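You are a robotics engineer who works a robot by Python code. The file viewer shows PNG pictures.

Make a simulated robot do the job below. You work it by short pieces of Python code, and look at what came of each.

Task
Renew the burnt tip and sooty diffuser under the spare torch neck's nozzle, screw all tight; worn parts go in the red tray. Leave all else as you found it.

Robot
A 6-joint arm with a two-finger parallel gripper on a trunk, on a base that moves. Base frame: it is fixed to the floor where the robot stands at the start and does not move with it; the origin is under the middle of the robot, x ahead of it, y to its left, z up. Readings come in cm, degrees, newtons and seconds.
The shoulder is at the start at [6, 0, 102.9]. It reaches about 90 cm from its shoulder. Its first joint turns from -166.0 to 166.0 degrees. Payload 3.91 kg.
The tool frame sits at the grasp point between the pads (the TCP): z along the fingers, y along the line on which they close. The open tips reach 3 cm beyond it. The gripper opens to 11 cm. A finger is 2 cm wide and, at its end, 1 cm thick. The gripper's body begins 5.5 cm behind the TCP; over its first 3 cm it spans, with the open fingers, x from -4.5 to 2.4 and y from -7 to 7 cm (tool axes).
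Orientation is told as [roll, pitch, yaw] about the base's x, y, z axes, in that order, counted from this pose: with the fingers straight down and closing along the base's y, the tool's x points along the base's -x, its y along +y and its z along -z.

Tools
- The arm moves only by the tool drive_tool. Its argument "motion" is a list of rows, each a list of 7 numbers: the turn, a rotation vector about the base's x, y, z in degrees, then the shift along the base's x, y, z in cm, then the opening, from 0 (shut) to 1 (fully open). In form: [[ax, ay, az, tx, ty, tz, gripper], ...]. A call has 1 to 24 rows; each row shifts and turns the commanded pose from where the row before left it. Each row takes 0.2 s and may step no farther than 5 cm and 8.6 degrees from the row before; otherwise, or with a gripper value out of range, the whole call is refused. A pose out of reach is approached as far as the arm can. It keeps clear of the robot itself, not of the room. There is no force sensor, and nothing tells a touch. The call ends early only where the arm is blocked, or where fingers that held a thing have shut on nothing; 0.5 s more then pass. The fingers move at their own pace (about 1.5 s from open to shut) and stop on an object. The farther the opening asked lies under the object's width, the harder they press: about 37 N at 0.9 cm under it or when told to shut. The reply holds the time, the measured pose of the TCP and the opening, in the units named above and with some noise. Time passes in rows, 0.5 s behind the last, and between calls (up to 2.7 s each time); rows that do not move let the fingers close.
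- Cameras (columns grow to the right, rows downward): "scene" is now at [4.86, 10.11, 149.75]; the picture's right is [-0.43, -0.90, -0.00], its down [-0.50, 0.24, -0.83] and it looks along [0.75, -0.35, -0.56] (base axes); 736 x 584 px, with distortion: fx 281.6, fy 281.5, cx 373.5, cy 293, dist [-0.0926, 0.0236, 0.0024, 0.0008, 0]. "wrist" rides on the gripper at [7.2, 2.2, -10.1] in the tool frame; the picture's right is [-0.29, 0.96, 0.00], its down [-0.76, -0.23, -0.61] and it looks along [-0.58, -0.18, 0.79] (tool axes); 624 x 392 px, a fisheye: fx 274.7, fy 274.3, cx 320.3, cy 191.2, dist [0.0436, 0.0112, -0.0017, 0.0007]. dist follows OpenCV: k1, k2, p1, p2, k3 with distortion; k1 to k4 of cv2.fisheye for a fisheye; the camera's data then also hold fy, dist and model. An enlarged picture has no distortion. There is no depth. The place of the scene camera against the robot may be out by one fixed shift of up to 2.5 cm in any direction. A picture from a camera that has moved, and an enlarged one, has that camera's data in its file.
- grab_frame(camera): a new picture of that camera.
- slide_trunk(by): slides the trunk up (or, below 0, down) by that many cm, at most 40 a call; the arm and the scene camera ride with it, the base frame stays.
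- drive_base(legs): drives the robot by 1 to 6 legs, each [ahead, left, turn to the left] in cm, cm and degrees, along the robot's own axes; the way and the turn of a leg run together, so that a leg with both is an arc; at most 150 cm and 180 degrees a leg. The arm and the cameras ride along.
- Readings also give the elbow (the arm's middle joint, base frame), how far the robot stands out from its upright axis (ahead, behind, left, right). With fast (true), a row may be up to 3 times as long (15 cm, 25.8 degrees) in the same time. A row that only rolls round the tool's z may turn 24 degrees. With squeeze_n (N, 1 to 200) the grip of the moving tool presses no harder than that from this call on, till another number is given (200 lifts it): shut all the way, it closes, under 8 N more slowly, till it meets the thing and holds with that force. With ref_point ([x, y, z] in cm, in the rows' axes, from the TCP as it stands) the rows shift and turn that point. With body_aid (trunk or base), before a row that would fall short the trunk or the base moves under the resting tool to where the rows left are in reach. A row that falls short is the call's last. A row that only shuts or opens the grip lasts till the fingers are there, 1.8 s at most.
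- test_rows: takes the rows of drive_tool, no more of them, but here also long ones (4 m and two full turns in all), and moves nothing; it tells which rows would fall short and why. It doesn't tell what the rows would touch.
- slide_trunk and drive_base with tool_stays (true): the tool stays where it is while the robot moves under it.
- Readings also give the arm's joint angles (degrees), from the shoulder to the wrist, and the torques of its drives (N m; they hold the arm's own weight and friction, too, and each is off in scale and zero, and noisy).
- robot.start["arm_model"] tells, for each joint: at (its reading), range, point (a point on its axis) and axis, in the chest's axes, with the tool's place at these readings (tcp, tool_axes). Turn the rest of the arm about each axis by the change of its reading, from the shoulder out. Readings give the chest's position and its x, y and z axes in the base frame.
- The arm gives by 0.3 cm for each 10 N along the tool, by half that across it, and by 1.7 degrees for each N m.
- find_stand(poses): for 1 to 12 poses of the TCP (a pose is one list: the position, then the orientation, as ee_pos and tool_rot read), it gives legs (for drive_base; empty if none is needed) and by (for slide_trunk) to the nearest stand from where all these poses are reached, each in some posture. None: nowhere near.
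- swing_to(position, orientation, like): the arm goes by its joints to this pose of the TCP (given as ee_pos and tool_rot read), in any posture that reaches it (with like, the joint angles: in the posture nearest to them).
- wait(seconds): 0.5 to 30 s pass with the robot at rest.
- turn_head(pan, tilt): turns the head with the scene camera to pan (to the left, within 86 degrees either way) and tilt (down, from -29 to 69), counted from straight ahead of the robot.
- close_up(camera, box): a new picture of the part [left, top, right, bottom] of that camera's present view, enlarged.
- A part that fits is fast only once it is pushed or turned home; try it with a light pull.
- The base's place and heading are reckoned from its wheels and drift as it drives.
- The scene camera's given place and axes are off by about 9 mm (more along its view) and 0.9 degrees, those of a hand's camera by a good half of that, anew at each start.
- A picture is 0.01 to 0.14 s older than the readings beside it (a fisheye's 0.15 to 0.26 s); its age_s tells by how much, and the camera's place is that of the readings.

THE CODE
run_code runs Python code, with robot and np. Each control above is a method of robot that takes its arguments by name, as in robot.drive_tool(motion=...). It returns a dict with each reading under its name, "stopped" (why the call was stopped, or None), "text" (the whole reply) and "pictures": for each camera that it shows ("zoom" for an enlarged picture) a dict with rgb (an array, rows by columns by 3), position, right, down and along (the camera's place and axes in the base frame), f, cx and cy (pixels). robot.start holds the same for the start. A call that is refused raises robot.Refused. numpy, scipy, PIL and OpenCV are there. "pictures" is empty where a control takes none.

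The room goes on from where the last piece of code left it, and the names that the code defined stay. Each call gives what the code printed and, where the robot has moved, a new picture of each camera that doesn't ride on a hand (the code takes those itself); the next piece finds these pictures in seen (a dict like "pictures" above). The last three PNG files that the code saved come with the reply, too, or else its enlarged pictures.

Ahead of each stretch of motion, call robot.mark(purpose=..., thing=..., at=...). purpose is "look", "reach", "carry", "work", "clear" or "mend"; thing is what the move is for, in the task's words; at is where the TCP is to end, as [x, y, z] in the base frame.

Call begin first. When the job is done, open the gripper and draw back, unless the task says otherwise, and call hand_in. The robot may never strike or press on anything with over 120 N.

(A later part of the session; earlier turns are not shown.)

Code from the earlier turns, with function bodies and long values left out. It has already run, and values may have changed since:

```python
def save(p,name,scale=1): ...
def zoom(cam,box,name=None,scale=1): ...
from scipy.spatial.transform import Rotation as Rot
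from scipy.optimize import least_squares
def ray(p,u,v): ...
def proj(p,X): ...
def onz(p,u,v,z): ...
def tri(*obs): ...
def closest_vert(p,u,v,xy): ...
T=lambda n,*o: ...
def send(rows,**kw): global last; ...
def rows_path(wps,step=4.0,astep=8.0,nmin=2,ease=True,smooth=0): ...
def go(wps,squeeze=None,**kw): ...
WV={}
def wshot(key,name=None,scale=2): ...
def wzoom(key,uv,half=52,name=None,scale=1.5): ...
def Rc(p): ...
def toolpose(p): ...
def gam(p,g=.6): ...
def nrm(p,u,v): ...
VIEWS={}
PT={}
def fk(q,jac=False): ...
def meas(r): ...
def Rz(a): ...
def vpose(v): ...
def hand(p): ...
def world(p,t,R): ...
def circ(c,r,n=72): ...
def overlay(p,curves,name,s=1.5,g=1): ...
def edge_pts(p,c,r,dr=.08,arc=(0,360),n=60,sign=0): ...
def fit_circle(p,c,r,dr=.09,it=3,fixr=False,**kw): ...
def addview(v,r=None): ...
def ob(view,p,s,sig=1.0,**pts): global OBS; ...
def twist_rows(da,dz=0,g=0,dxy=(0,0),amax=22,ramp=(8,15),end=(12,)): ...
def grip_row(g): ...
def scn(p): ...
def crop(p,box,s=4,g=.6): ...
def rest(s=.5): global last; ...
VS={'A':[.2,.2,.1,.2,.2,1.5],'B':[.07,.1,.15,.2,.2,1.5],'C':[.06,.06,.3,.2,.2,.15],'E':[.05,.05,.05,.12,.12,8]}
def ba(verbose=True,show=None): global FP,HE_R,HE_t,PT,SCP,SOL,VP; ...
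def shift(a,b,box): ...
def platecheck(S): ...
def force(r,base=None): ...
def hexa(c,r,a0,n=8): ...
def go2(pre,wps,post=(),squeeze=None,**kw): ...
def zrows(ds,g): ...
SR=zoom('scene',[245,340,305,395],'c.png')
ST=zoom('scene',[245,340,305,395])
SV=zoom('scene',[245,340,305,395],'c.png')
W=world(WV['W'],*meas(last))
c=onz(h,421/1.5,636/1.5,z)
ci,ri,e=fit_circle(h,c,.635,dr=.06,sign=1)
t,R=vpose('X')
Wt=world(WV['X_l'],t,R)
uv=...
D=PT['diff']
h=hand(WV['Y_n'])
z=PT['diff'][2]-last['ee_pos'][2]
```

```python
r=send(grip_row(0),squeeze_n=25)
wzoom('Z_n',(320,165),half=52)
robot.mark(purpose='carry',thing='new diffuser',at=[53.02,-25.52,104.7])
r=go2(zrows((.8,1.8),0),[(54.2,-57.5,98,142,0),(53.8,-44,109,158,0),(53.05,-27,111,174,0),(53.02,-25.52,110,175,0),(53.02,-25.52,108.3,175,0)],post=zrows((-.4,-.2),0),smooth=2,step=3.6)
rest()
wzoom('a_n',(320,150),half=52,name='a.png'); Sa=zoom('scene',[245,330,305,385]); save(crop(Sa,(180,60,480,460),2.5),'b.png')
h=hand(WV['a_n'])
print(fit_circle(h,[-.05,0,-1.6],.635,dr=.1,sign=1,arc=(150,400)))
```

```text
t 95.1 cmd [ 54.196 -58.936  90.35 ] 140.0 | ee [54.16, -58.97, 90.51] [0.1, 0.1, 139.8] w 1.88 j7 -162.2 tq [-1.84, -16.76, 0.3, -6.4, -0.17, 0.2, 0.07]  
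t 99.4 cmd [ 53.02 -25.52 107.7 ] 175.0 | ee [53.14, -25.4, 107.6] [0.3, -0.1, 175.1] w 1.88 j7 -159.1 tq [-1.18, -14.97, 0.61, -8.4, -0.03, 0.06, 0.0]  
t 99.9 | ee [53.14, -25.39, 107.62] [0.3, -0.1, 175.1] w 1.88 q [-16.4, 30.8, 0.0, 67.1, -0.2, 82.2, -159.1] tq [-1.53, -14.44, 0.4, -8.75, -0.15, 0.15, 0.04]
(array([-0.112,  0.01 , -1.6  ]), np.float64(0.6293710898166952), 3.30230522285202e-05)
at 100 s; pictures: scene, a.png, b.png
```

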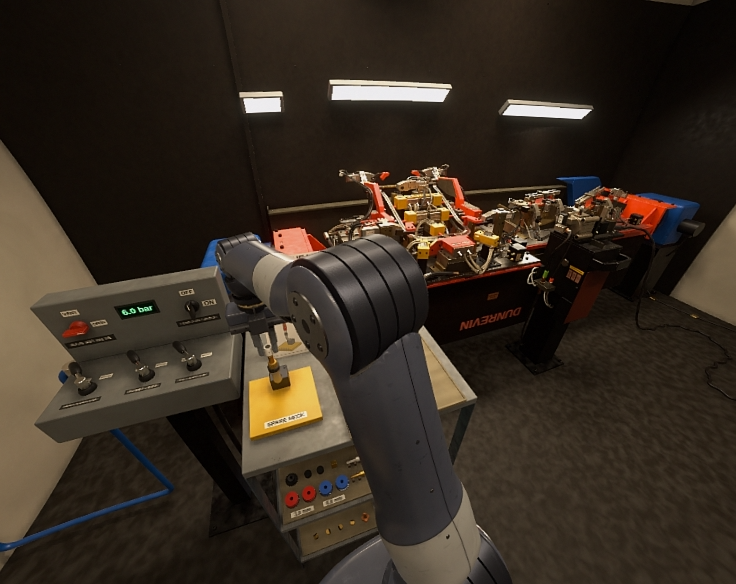

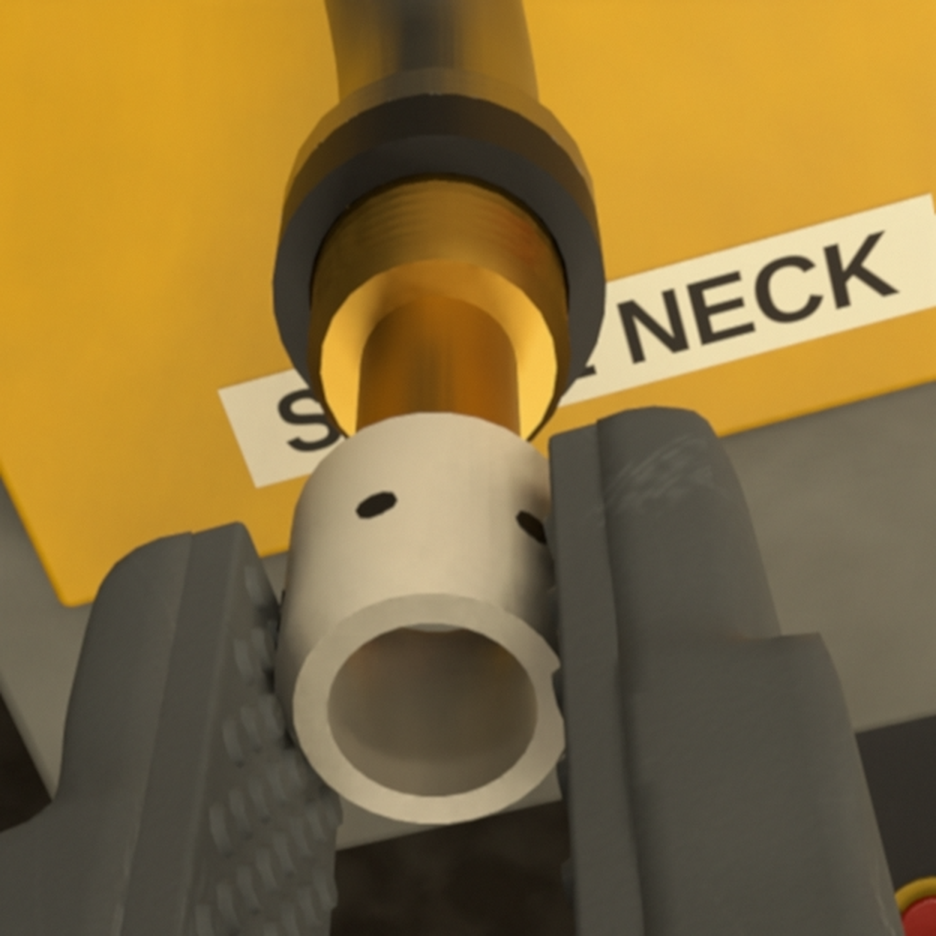

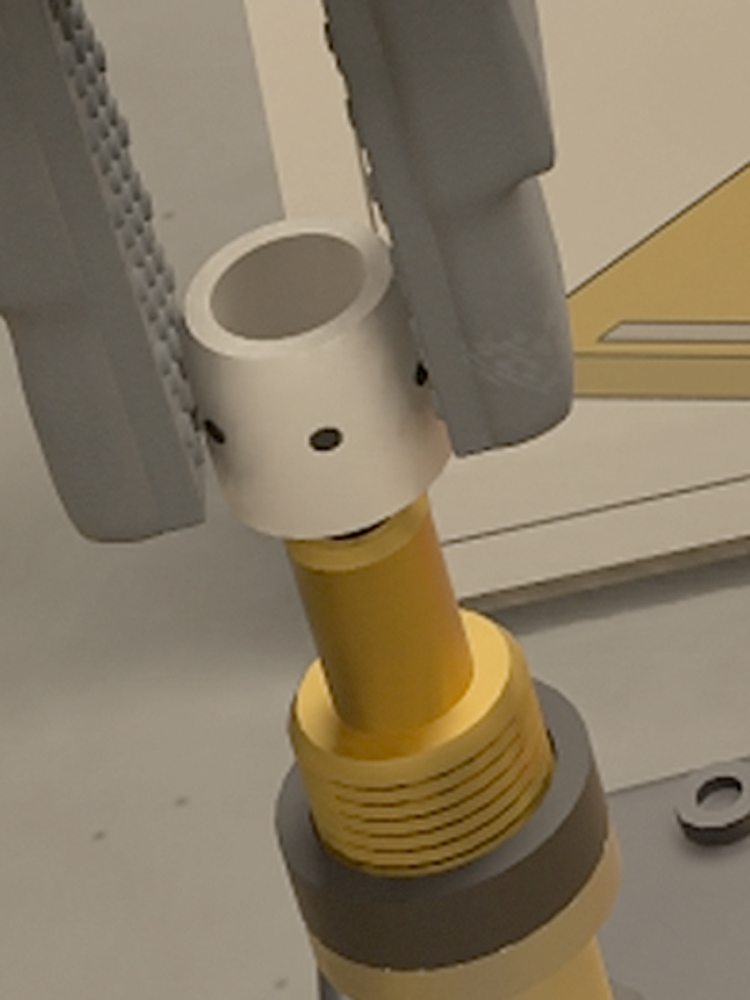

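```python
N=PT['oldtip'][:2].copy(); ZSTEM=PT['oldtip'][2]-3.0
for v,k in (('K','K_n'),('L','L_l'),('S','S_n')):
    print(v,fit_circle(world(WV[k],*vpose(v)),[*N,99.68],1.03,dr=.07,arc=tuple(np.array([70,260])+Rot.from_matrix(VIEWS[v][1]).as_euler('xyz',degrees=True)[2]),sign=-1),
      fit_circle(world(WV[k],*vpose(v)),[*N,99.68],1.33,dr=.07,arc=tuple(np.array([60,270])+Rot.from_matrix(VIEWS[v][1]).as_euler('xyz',degrees=True)[2])))
def locate(obs,r=None):
    t0,R0=meas(r or last); ds=[(nrm(p,(u+.5)/s-.5,(v+.5)/s-.5),np.array(PT[n] if isinstance(n,str) else n)) for p,s,n,(u,v) in obs]
    def res(x):
        R=Rot.from_rotvec(np.radians(x[3:])).as_matrix()@R0; t=t0+x[:3]; r=[]
        for d,X in ds:
            c=(R@HE_R).T@(X-t-R@HE_t); r+=list((c/np.linalg.norm(c)-d)*1400)
        return np.r_[r,x[:3]/.09,x[3:]/.1]
    s=least_squares(res,np.zeros(6)); print('locate',s.x,'cost',round(s.cost,1))
    return t0+s.x[:3],Rot.from_rotvec(np.radians(s.x[3:])).as_matrix()@R0
wzoom('a_b',(290,52),half=52,name='a.png')
print('scene stem',fit_circle(scn(SV),[*N,ZSTEM],.39,dr=.08,sign=1))
s=scn(Sa); zt=last['ee_pos'][2]-1.6; c=onz(s,180+287/2.5,60+287/2.5,zt)
print('scene diff',fit_circle(s,c,.63,dr=.08,sign=1))
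overlay(s,[circ([*N,ZSTEM],.52,40),circ([*N,ZSTEM-2.2],.6,40),circ([*N,ZSTEM-2.2],.92,40),circ([*N,zt],.63,40),circ([*N,zt-2],.95,40),circ([*N,99.68],1.33,40)],None,s=3,g=.6)
save(overlay(s,[circ([*N,ZSTEM],.52,40),circ([*N,ZSTEM-2.2],.6,40),circ([*N,ZSTEM-2.2],.92,40),circ([*N,zt],.63,40),circ([*N,zt-2],.95,40),circ([*N,99.68],1.33,40)],None,s=3,g=.6)[380:1400,650:1400],'b.png')
```

```text
K (array([ 52.929, -25.554,  99.68 ]), np.float64(1.0309844125019676), 0.003355113045032887) (array([ 52.97 , -25.529,  99.68 ]), np.float64(1.3554761966474573), 0.003388010676957376)
L (array([ 52.93 , -25.562,  99.68 ]), np.float64(1.0301876324889454), 0.0036051800858309946) (array([ 52.97 , -25.531,  99.68 ]), np.float64(1.3548204146903204), 0.003488794837741338)
S (array([ 52.909, -25.438,  99.68 ]), np.float64(1.0319912840371308), 0.002859025625752576) (array([ 52.951, -25.461,  99.68 ]), np.float64(1.3561643957907588), 0.003605262905547857)
scene stem (array([ 53.007, -25.485, 103.356]), np.float64(0.3931699471482253), 0.0037949621518530152)
scene diff (array([ 52.966, -25.502, 106.02 ]), np.float64(0.6279997910119085), 0.004146242035834413)
at 100 s; pictures: a.png, b.png
```

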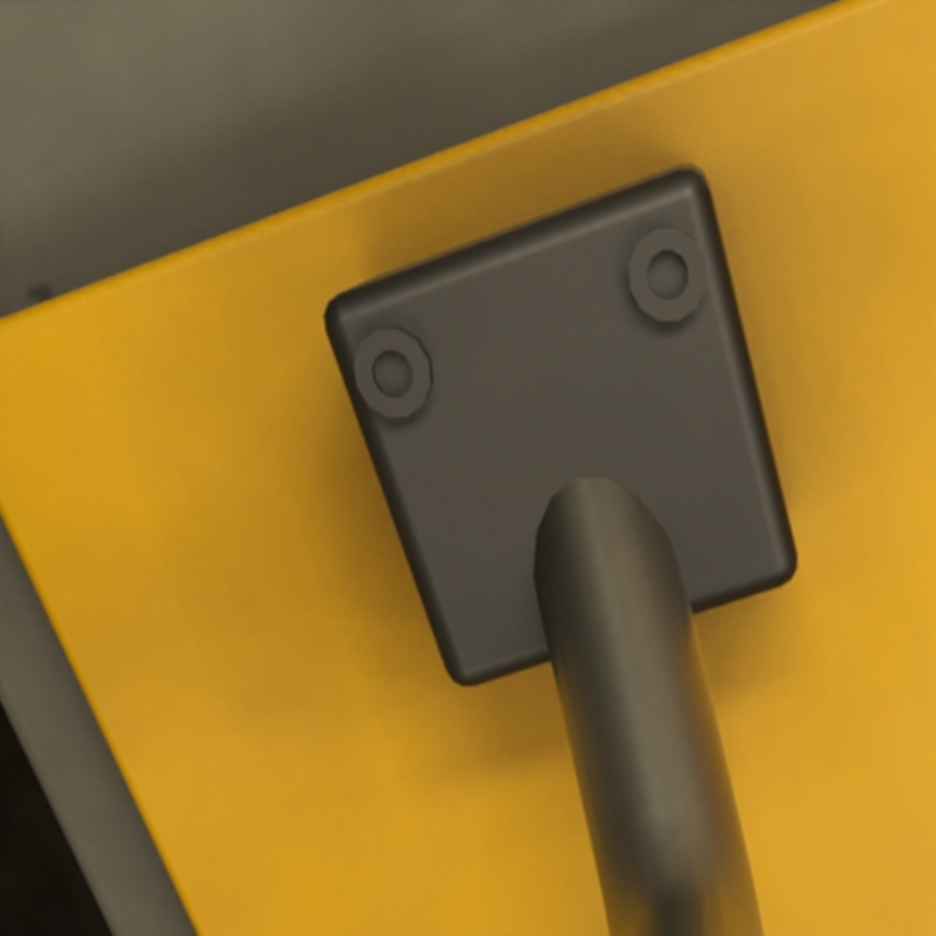

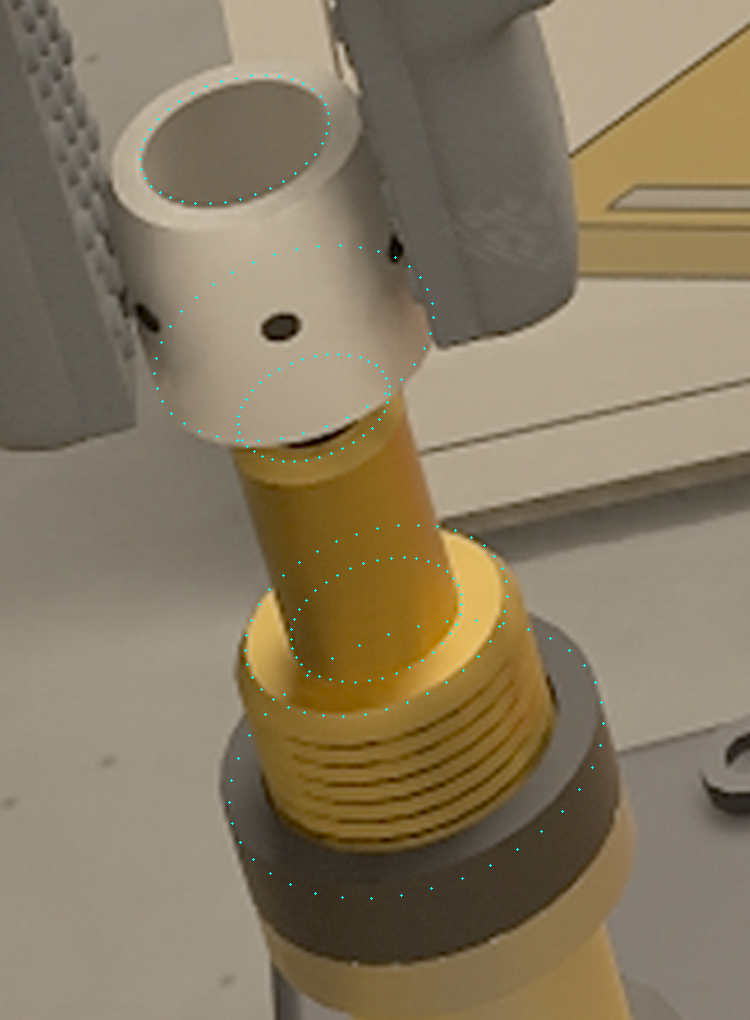

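```python
t,R=locate([(WV['a_b'],1.5,'scrL',(392,373)),(WV['a_b'],1.5,'scrR',(667,274)),(WV['a_n'],1.5,'sFL',(218,390)),(WV['a_n'],1.5,'sNL',(256,488)),(WV['a_n'],1.5,'sFR',(931,194))])
print(t)
W=world(WV['a_n'],t,R); h=hand(WV['a_n'])
cw=t+R@np.array([-.112,.01,-1.6]); print('wrist diff top',cw)
print('shoulder',fit_circle(W,[*N,ZSTEM-2.2],.92,dr=.08,arc=(-110,90),sign=-1))
print(tri((W,*proj(W,cw)[0]),(s,*proj(s,[52.966,-25.502,106.02])[0])))
```

```text
locate [-0.123 -0.09  -0.125 -0.037  0.003  0.02 ] cost 3.0
[ 53.017 -25.48  107.495]
wrist diff top [ 53.124 -25.509 105.895]
shoulder (array([ 53.037, -25.492, 101.156]), np.float64(0.8989139629993154), 0.0002456777927750675)
(array([ 53.118, -25.501, 105.886]), [0.01, 0.01])
at 100 s; pictures: none, as the robot has not moved
```

```python
robot.mark(purpose='work',thing='new diffuser',at=[52.92,-25.52,104.8])
r=send([[0,0,0,-.1,0,-.2,0]]+zrows((-.25,-.3,-.35),0))
Sb=zoom('scene',[245,330,305,385]); save(crop(Sb,(180,60,480,460),2.5),'b.png'); wzoom('b_n',(320,150),half=52,name='a.png');
```

```text
t 101.2 cmd [ 52.92 -25.52 106.6 ] 175.0 | ee [52.89, -25.36, 106.55] [0.3, 0.0, 175.1] w 1.88 j7 -158.9 tq [-2.07, -14.57, 0.6, -7.65, 0.06, 0.23, 0.08]
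at 101 s; pictures: scene, b.png, a.png
```

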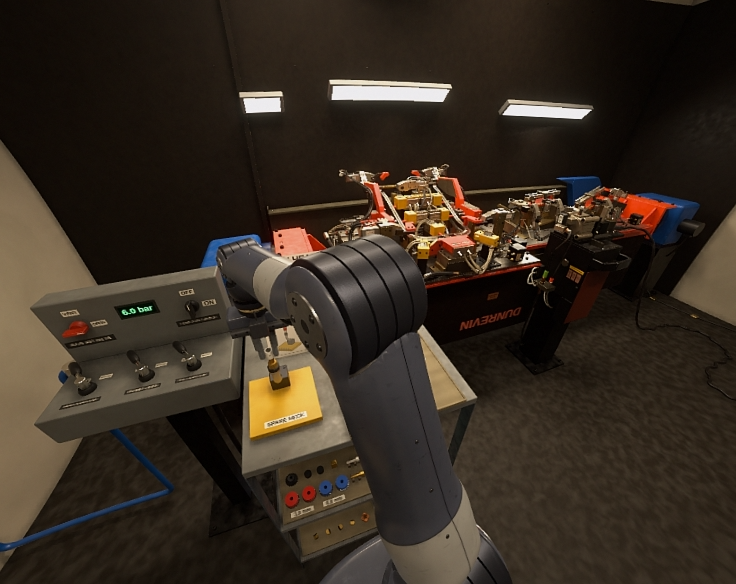

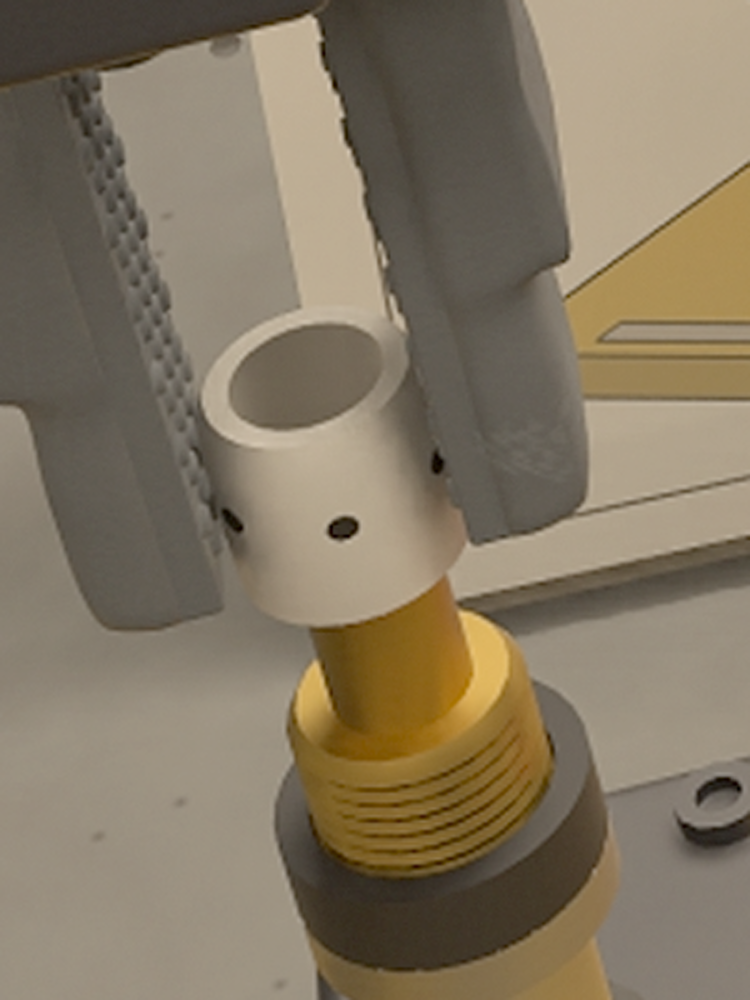

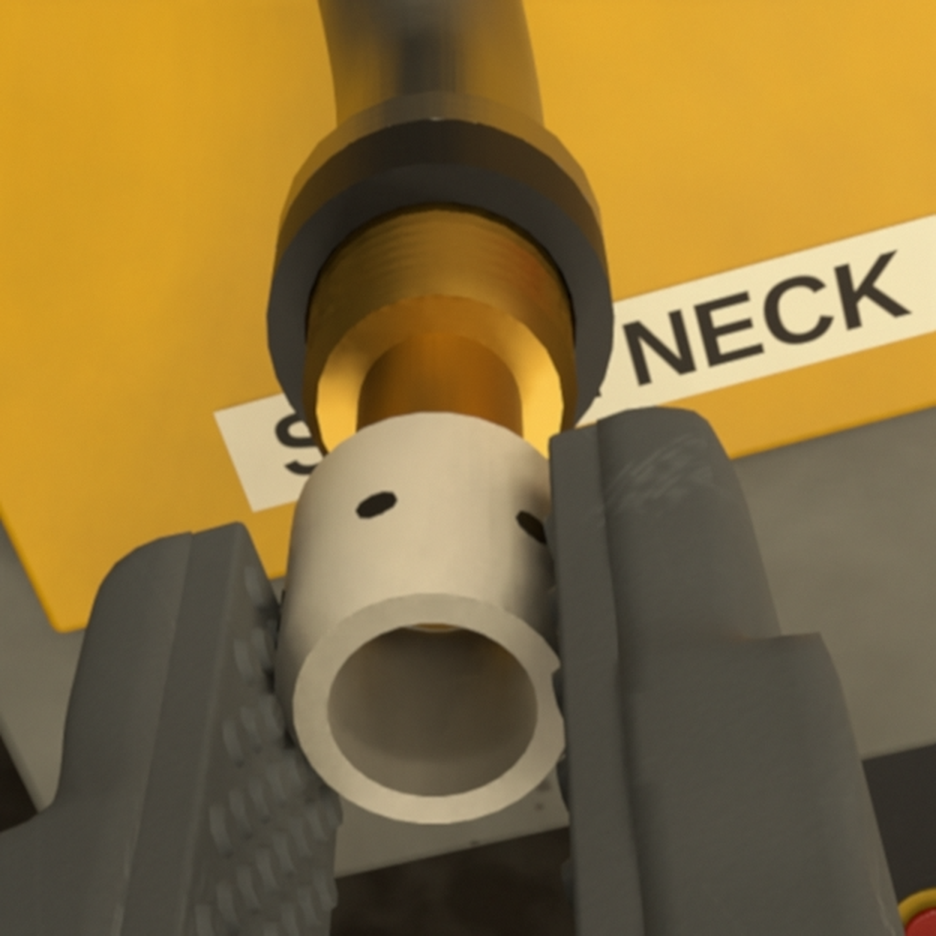

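```python
r=send([[0,0,0,.02,-.02,-.5,0]]+zrows((-.6,-.45,-.3,-.2),0)); rest()
Sc=zoom('scene',[245,340,305,395]); wzoom('c_n',(320,165),half=52)
save(np.hstack([gam(WV['T_n']),gam(WV['c_n'])]),'a.png')
save(np.hstack([crop(ST,(240,100,440,360),3),crop(Sc,(240,100,440,360),3)]),'c.png')
print(fit_circle(hand(WV['c_n']),[-.11,0,-1.6],.84,dr=.06,sign=-1,arc=(-80,40)),fit_circle(hand(WV['a_n']),[-.11,0,-1.6],.84,dr=.06,sign=-1,arc=(-80,40)))
```

```text
t 102.5 cmd [ 52.94 -25.54 104.55] 175.0 | ee [52.87, -25.44, 104.72] [0.2, -0.1, 175.1] w 1.88 j7 -159.1 tq [-1.32, -11.33, 0.41, -5.97, -0.1, -0.12, 0.02]  
t 103.0 | ee [52.87, -25.44, 104.72] [0.2, -0.1, 175.1] w 1.88 q [-16.3, 31.8, 0.0, 70.5, -0.1, 77.8, -159.1] tq [-1.41, -11.79, 0.41, -6.55, -0.21, 0.15, 0.04]
(array([-0.106,  0.011, -1.6  ]), np.float64(0.8394942572944553), 0.00026585970077130927) (array([-0.11 ,  0.011, -1.6  ]), np.float64(0.8370374582577066), 0.00241350395657991)
at 103 s; pictures: scene, a.png, c.png
```

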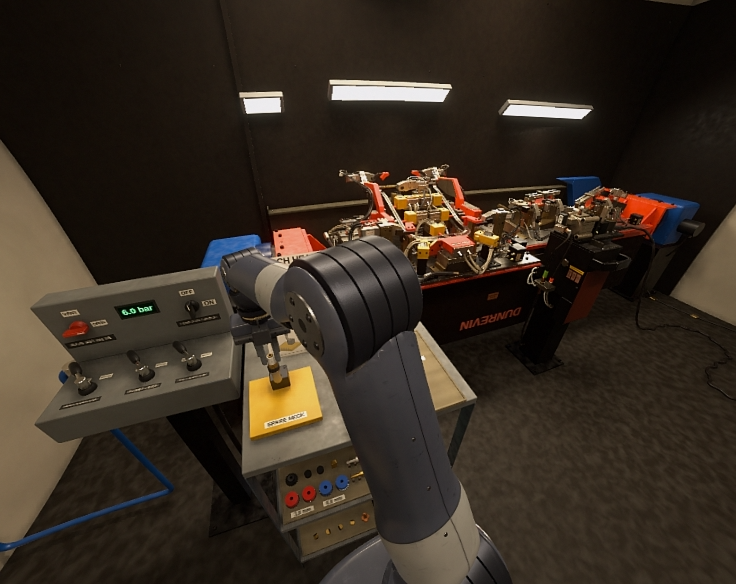

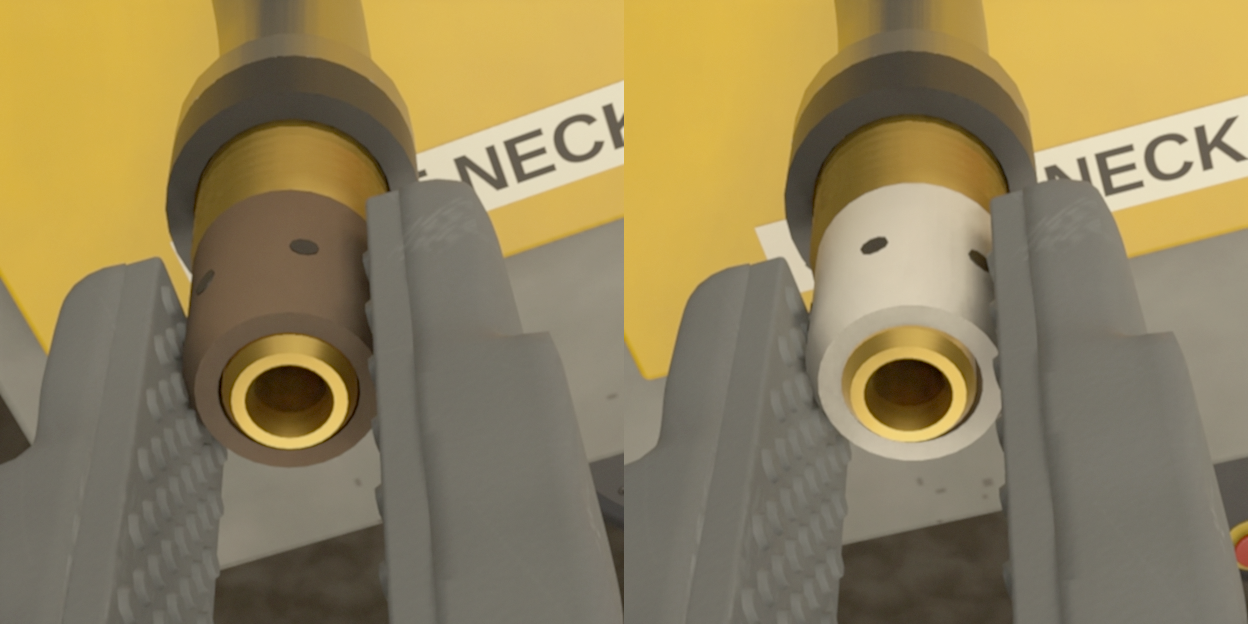

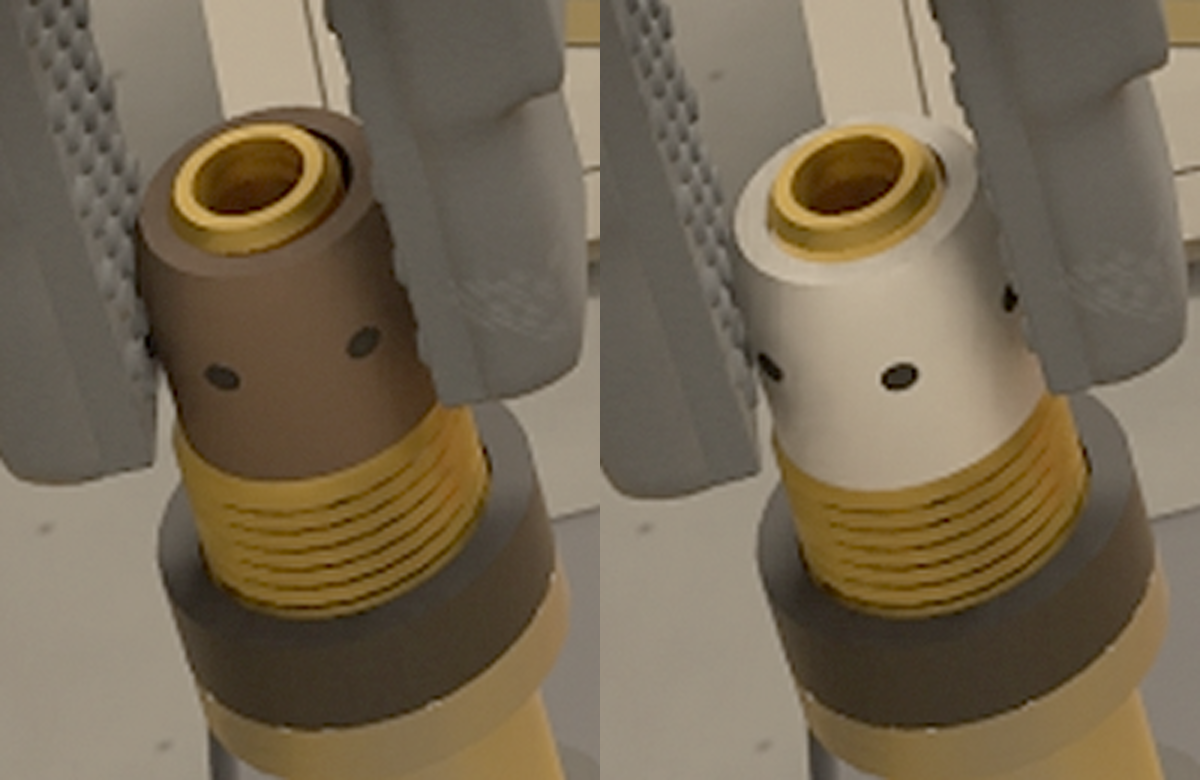

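```python
def dtop(S,zg=103.16):
    s=scn(S); 
    a=fit_circle(s,[*N,zg],.84,dr=.12,sign=0,arc=(20,130),fixr=True)
    return a
r=send(zrows((-.25,),0)); Sd=zoom('scene',[245,340,305,395])
r=send(zrows((.3,.2,.12),0)); rest(); Se=zoom('scene',[245,340,305,395]); wzoom('e_n',(320,165),half=52)
for S_ in (Sd,Se): print('diffuser',shift(Sc,S_,(322,212,358,240)),'finger',shift(Sc,S_,(385,190,450,245)),'neck',shift(Sc,S_,(300,320,440,370)))
save(np.hstack([crop(Sc,(240,100,440,360),2.5),crop(Sd,(240,100,440,360),2.5),crop(Se,(240,100,440,360),2.5)]),'c.png')
save(np.hstack([gam(WV['c_n']),gam(WV['e_n'])]),'a.png')
```

```text
t 103.4 cmd [ 52.94 -25.54 104.3 ] 175.0 | ee [52.86, -25.45, 104.72] [0.2, 0.2, 175.2] w 1.88 j7 -159.1 tq [-1.79, -9.99, 0.29, -3.52, -0.27, 0.8, 0.09]  
t 104.1 cmd [ 52.94 -25.54 104.92] 175.0 | ee [52.87, -25.46, 104.73] [0.1, 0.0, 175.1] w 1.88 j7 -159.1 tq [-1.0, -15.05, 0.67, -8.61, -0.19, 0.26, 0.01]  
t 104.6 | ee [52.91, -25.49, 104.77] [0.1, 0.1, 175.1] w 1.88 q [-16.3, 31.7, 0.0, 70.5, -0.1, 77.9, -159.2] tq [-1.15, -14.33, 0.66, -8.4, -0.17, 0.07, 0.02]
diffuser [0.94 0.1 ] finger [0.91 0.15] neck [ 0.64 -0.  ]
diffuser [ 1.58 -3.44] finger [ 0.22 -2.05] neck [0.17 0.25]
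at 105 s; pictures: scene, c.png, a.png
```

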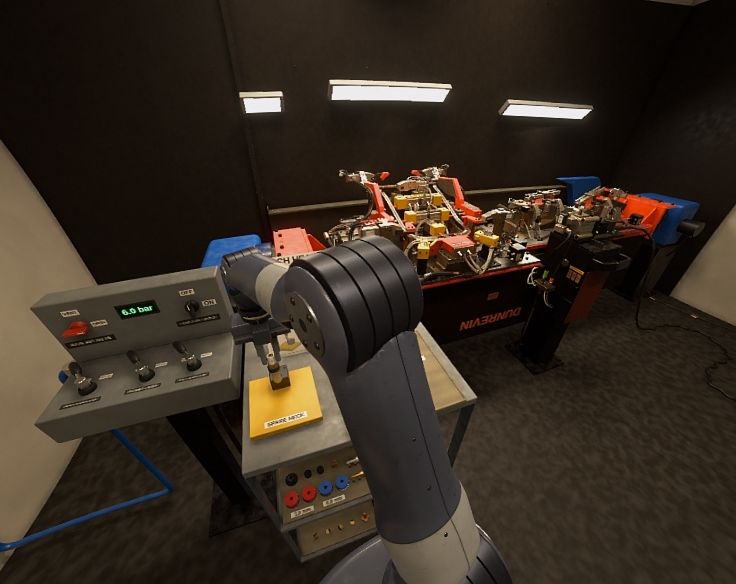

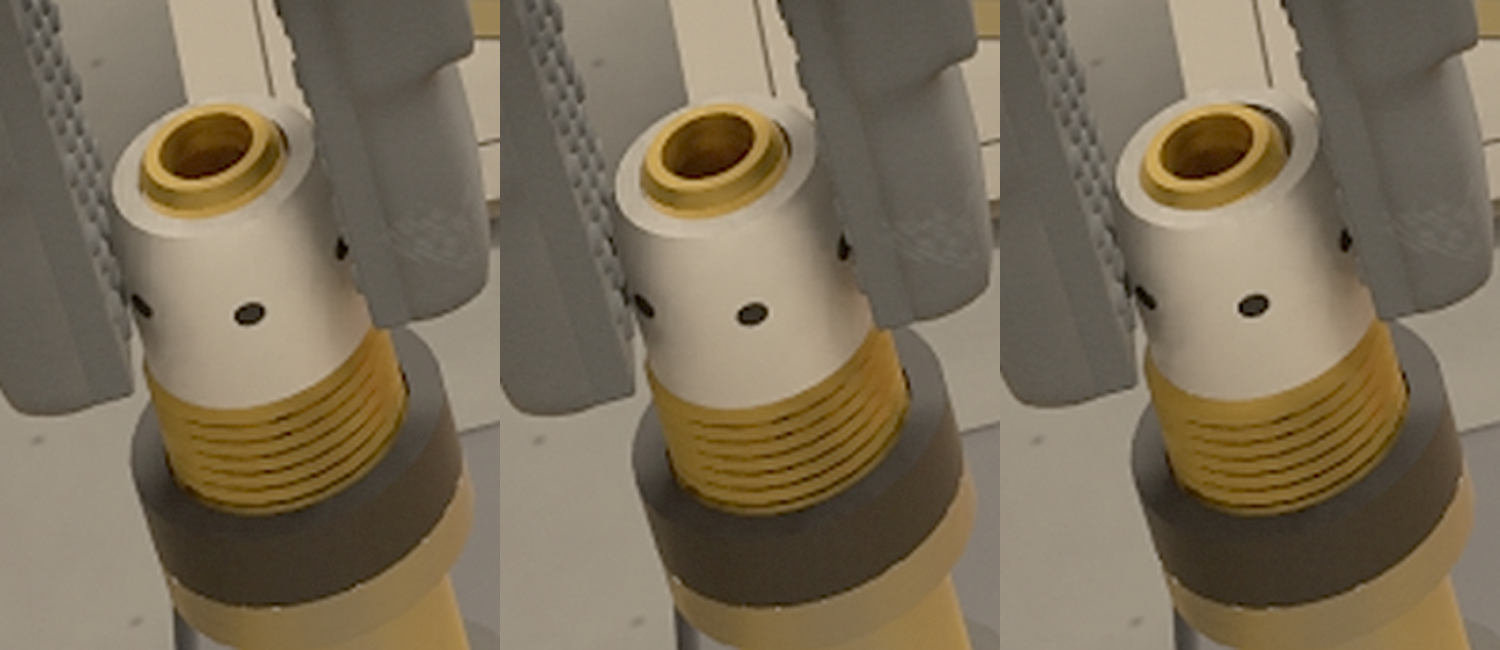

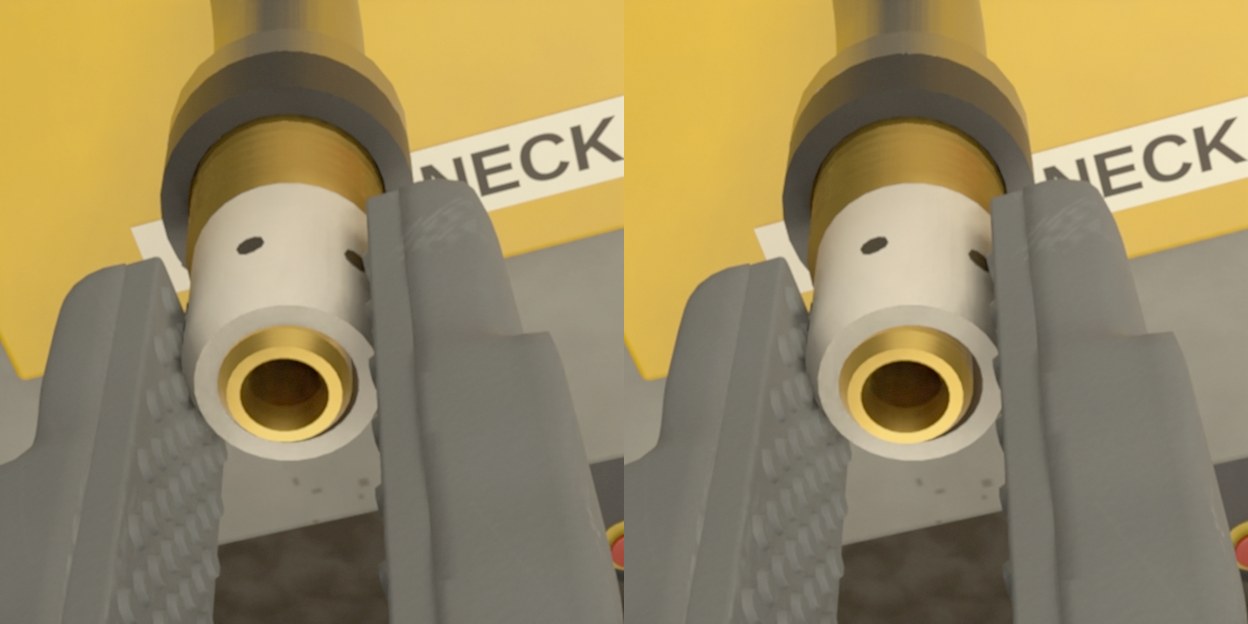

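```python
robot.mark(purpose='clear',thing='new diffuser',at=[52.94,-25.5,109])
r=send([[0,0,0,0,.04,-.2,0]]+grip_row(3.0))
Sf=zoom('scene',[245,340,305,395])
Tn=PT['tip']; YT=112.5
robot.mark(purpose='reach',thing='new tip',at=[float(Tn[0]),float(Tn[1]),91.2])
r=go2(zrows((1.2,2.2),3.0),[(53.1,-28,110.3,172,3),(53.5,-59,106,122,2.8),(Tn[0],Tn[1],99,YT,2.6),(Tn[0],Tn[1],94.6,YT,2.6)],post=zrows((-.5,-.2),2.6),smooth=2,step=4)
rest(); addview('g'); VS['g']=[.07,.08,.07,.1,.1,.1]
wshot('g'); wzoom('g_n',(320,140),half=52,name='a.png')
Sg=zoom('scene',[245,340,305,395])
save(np.hstack([crop(SR,(240,100,440,360),3),crop(Sg,(240,100,440,360),3)]),'c.png')
```

```text
t 105.4 cmd [ 52.94 -25.5  104.72] 175.0 | ee [53.02, -25.58, 104.7] [0.2, 0.0, 175.1] w 2.95 j7 -159.1 tq [-1.6, -14.79, 0.43, -8.18, -0.15, 0.16, 0.07]  
t 109.9 cmd [ 53.502 -64.878  93.9  ] 112.5 | ee [53.49, -64.8, 94.0] [-0.2, -0.1, 112.8] w 2.69 j7 -141.5 tq [-1.58, -17.84, 0.65, -7.68, -0.14, 0.24, 0.09]  
t 110.4 | ee [53.49, -64.8, 94.01] [-0.2, -0.1, 112.8] w 2.69 q [28.3, 46.3, 0.0, 66.3, 0.2, 67.4, -141.5] tq [-1.15, -17.4, 0.32, -7.74, -0.11, 0.15, 0.04]
at 110 s; pictures: scene, a.png, c.png
```

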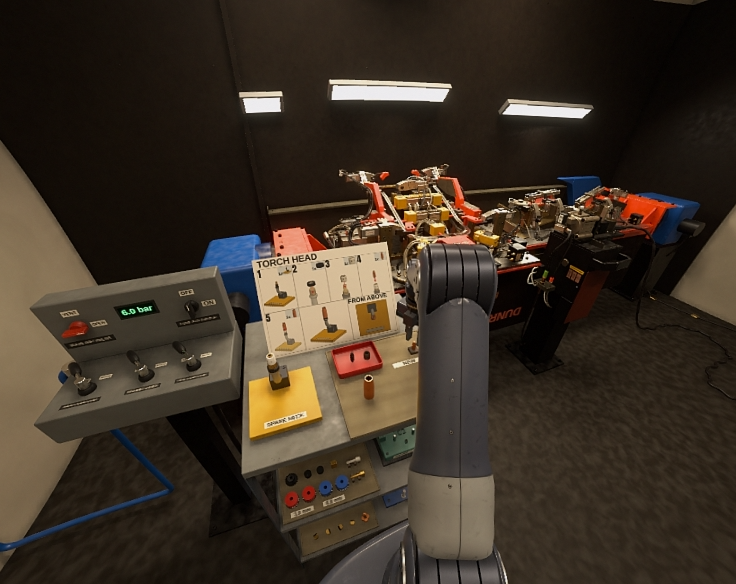

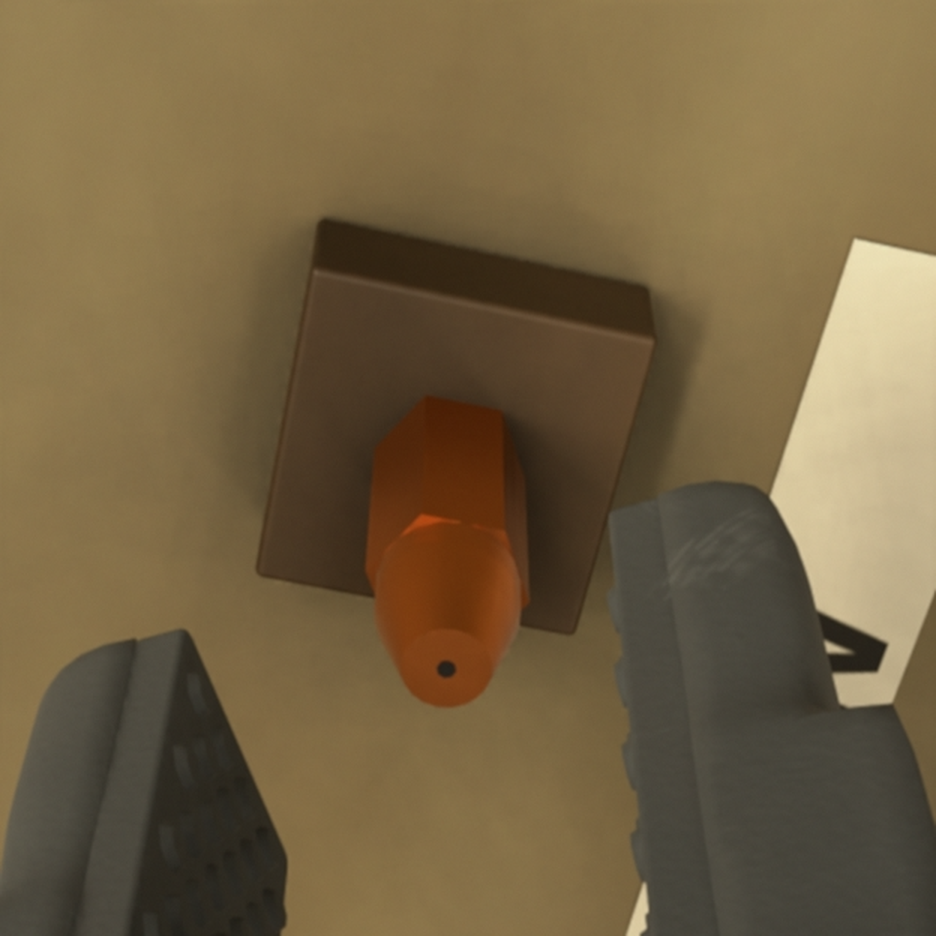

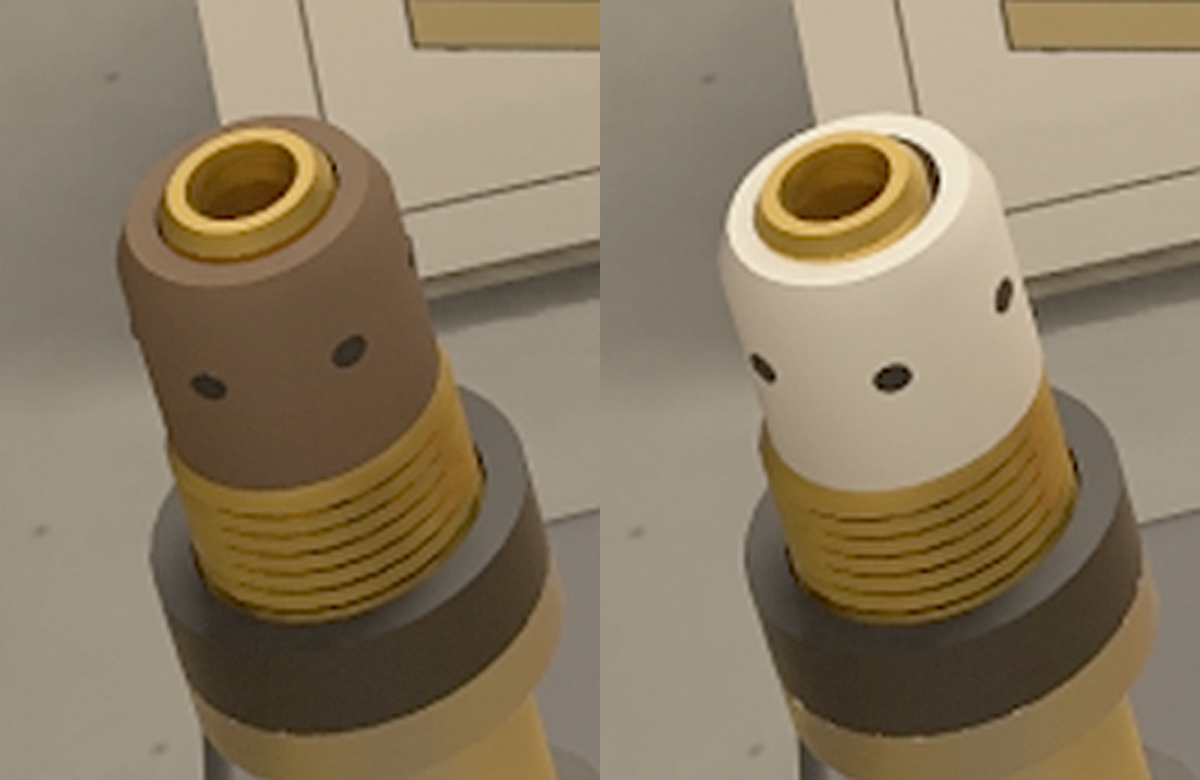

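```python
def rel_w(key,zs,guess):
    h=hand(WV[key]); c=onz(h,*guess,zs); a=fit_circle(h,c,.393,dr=.06,sign=1)
    b=fit_circle(h,a[0]-[0,0,.2],.84,dr=.1,sign=0,arc=(-100,50),fixr=True)
    return Rz(WV[key]['cmd'][1])@(b[0]-a[0]),round(a[1],3),round(b[2],4)
def rel_s(S):
    s=scn(S); a=fit_circle(s,[*N,ZSTEM],.393,dr=.08,sign=1); b=fit_circle(s,a[0]-[0,0,2.2],.93,dr=.12,sign=0,arc=(120,250),fixr=True)
    return b[0]-a[0],round(b[2],4)
print('old free   ',rel_w('S_n',-3.75,(449/1.5,680/1.5)),rel_s(SR))
print('old gripped',rel_w('T_n',-1.3,(290,402)),rel_s(ST))
print('new pressed',rel_w('c_n',-1.35,(281,395)),rel_s(Sc))
print('new neutral',rel_w('e_n',-1.35,(278,397)),rel_s(Se))
print('new free',rel_s(Sf),rel_s(Sg))
ob('g',WV['g_n'],1.5,tip=(446.5,669),nFR=(855,239)); ob('g',WV['g_n'],1.5,sig=2,bFR=(314,269),bNR=(655,339),bFL=(257,573),bNL=(573,634))
ba(show=['tip','oldtip'])
t,R=vpose('g'); e=R.T@(PT['tip']-t); print(t,e,PT['tip']-t)
h=hand(WV['g_n'])
for uv in [(428,396),(503,411),(376,448)]:
    d=onz(h,uv[0]/1.5,uv[1]/1.5,e[2]-3)[:2]-e[:2]; print(np.linalg.norm(d),np.degrees(np.arctan2(d[1],d[0])))
```

```text
old free    (array([ 0.003,  0.002, -0.2  ]), np.float64(0.392), 0.0004) (array([-0.039, -0.002, -2.2  ]), 0.0054)
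old gripped (array([-0.026,  0.024, -0.2  ]), np.float64(0.39), 0.0003) (array([-0.016, -0.047, -2.2  ]), 0.0072)
new pressed (array([-0.036, -0.017, -0.2  ]), np.float64(0.389), 0.0002) (array([-0.088, -0.019, -2.2  ]), 0.0054)
new neutral (array([-0.029, -0.05 , -0.2  ]), np.float64(0.389), 0.0006) (array([ 0.006, -0.064, -2.2  ]), 0.0059)
new free (array([-0.046, -0.06 , -2.2  ]), 0.0059) (array([-0.043, -0.064, -2.2  ]), 0.006)
cost 41.4 HE [-0.521  0.401  0.052 -0.066 -0.119 -0.303  0.054  0.021 -0.003  0.014] sd [0.045 0.026 0.119 0.05  0.07  0.104 0.026 0.023 0.098 0.003]
  A [-0.137  0.047 -0.001  0.042 -0.104  0.069]
  B [-0.008 -0.065 -0.115 -0.443  0.162  0.544]
  C [ 0.073 -0.119 -0.     0.022  0.02   0.086]
  E [ 0.027  0.069  0.022  0.02  -0.055 -4.429]
  E2 [ 0.007  0.089  0.014 -0.051  0.042 -0.06 ]
  F [-0.006  0.112  0.106  0.014 -0.015 -0.068]
  I [-0.046  0.062  0.013  0.046  0.025  0.042]
  K [-0.031 -0.12  -0.038 -0.05  -0.013 -0.004]
  L [-0.111 -0.007  0.026  0.072  0.081  0.031]
  R [-0.054  0.046  0.013  0.005  0.013 -0.031]
  S [ 0.02  -0.091 -0.083 -0.036 -0.064  0.008]
  W [-0.042  0.028 -0.026  0.002  0.012  0.01 ]
  X [ 0.08  -0.1    0.01  -0.007 -0.012  0.023]
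  g [ 0.022  0.022 -0.034  0.005  0.007 -0.004]
  S0 [-1.536  1.349 -0.49   0.06  -0.122  0.18 ]
  S1 [-1.491  1.285 -0.486  0.083 -0.137 -0.107]
bad []
oldtip [ 53.021 -25.499 106.358] [0.032 0.034 0.121]
tip [ 53.478 -64.89   90.844] [0.052 0.059 0.119]
[ 53.512 -64.778  93.976] [-0.097  0.085 -3.132] [-0.034 -0.113 -3.132]
0.5704393656848634 178.30926037396344
0.592253736967964 119.21111339782382
0.5653805655874798 -120.19367432759707
at 110 s; pictures: none, as the robot has not moved
```

```python
r=go([(53.48,-64.93,91.1,111.7,2.0)],step=1.2,nmin=3)
rest(); wzoom('h_n',(320,170),half=52,name='a.png')
h=hand(WV['h_n']); z=PT['tip'][2]-last['ee_pos'][2]; print(z,proj(h,[0,0,z])*1.5)
```

```text
t 111.6 cmd [ 53.48 -64.93  91.1 ] 111.7 | ee [53.59, -65.02, 91.13] [0.0, -0.2, 111.9] w 1.96 j7 -140.8 tq [-1.36, -18.12, 0.58, -7.31, -0.12, 0.1, 0.03]  
t 112.1 | ee [53.59, -65.01, 91.15] [0.0, -0.2, 111.9] w 1.96 q [28.4, 48.7, 0.0, 67.4, 0.2, 64.0, -140.8] tq [-1.59, -18.11, 0.63, -7.43, -0.13, 0.1, 0.05]
-0.3057829860268839 [[432.06  678.783]]
at 112 s; pictures: scene, a.png
```

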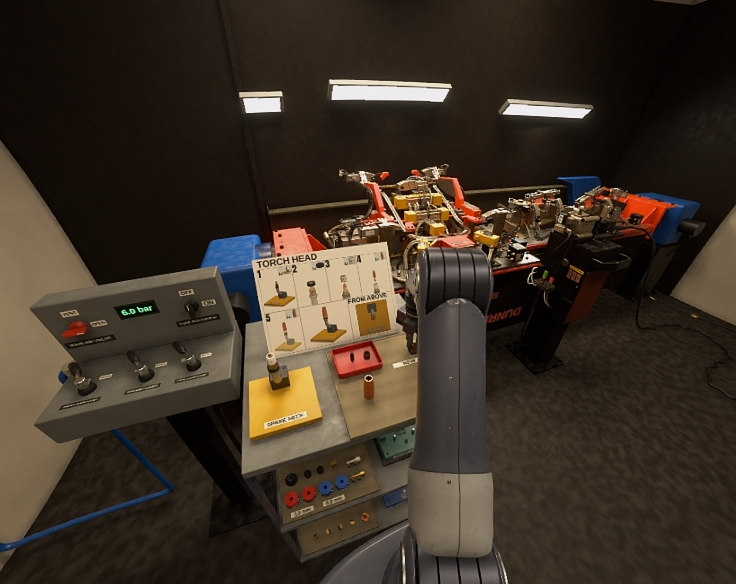

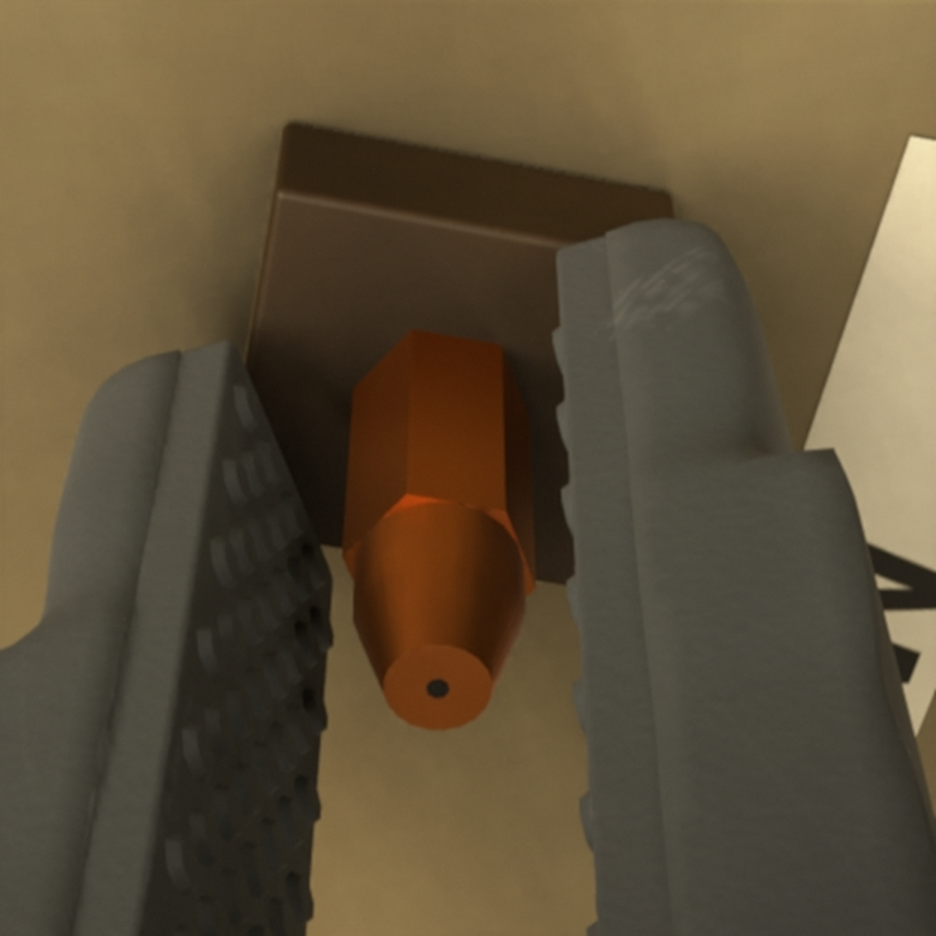

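```python
r=send(grip_row(0),squeeze_n=200)
wzoom('i_n',(320,170),half=52)
robot.mark(purpose='carry',thing='new tip',at=[53.03,-25.52,107])
r=send(zrows((.3,.6,.9),0))
wzoom('j_n',(320,170),half=52); save(np.hstack([gam(WV['i_n']),gam(WV['j_n'])]),'a.png')
Sj=zoom('scene',[380,315,440,370],'b.png')
```

```text
t 112.7 cmd [ 53.48 -64.93  91.1 ] 111.7 | ee [53.58, -64.98, 91.17] [0.1, -0.2, 111.5] w 1.0 j7 -140.2 tq [-1.45, -17.91, 0.45, -7.6, -0.13, 0.18, -0.02]  
t 113.7 cmd [ 53.48 -64.93  92.9 ] 111.7 | ee [53.6, -64.91, 93.04] [0.1, -0.2, 111.6] w 1.0 j7 -140.2 tq [-1.69, -17.83, 0.56, -8.06, -0.24, 0.22, 0.08]
at 114 s; pictures: scene, a.png, b.png
```

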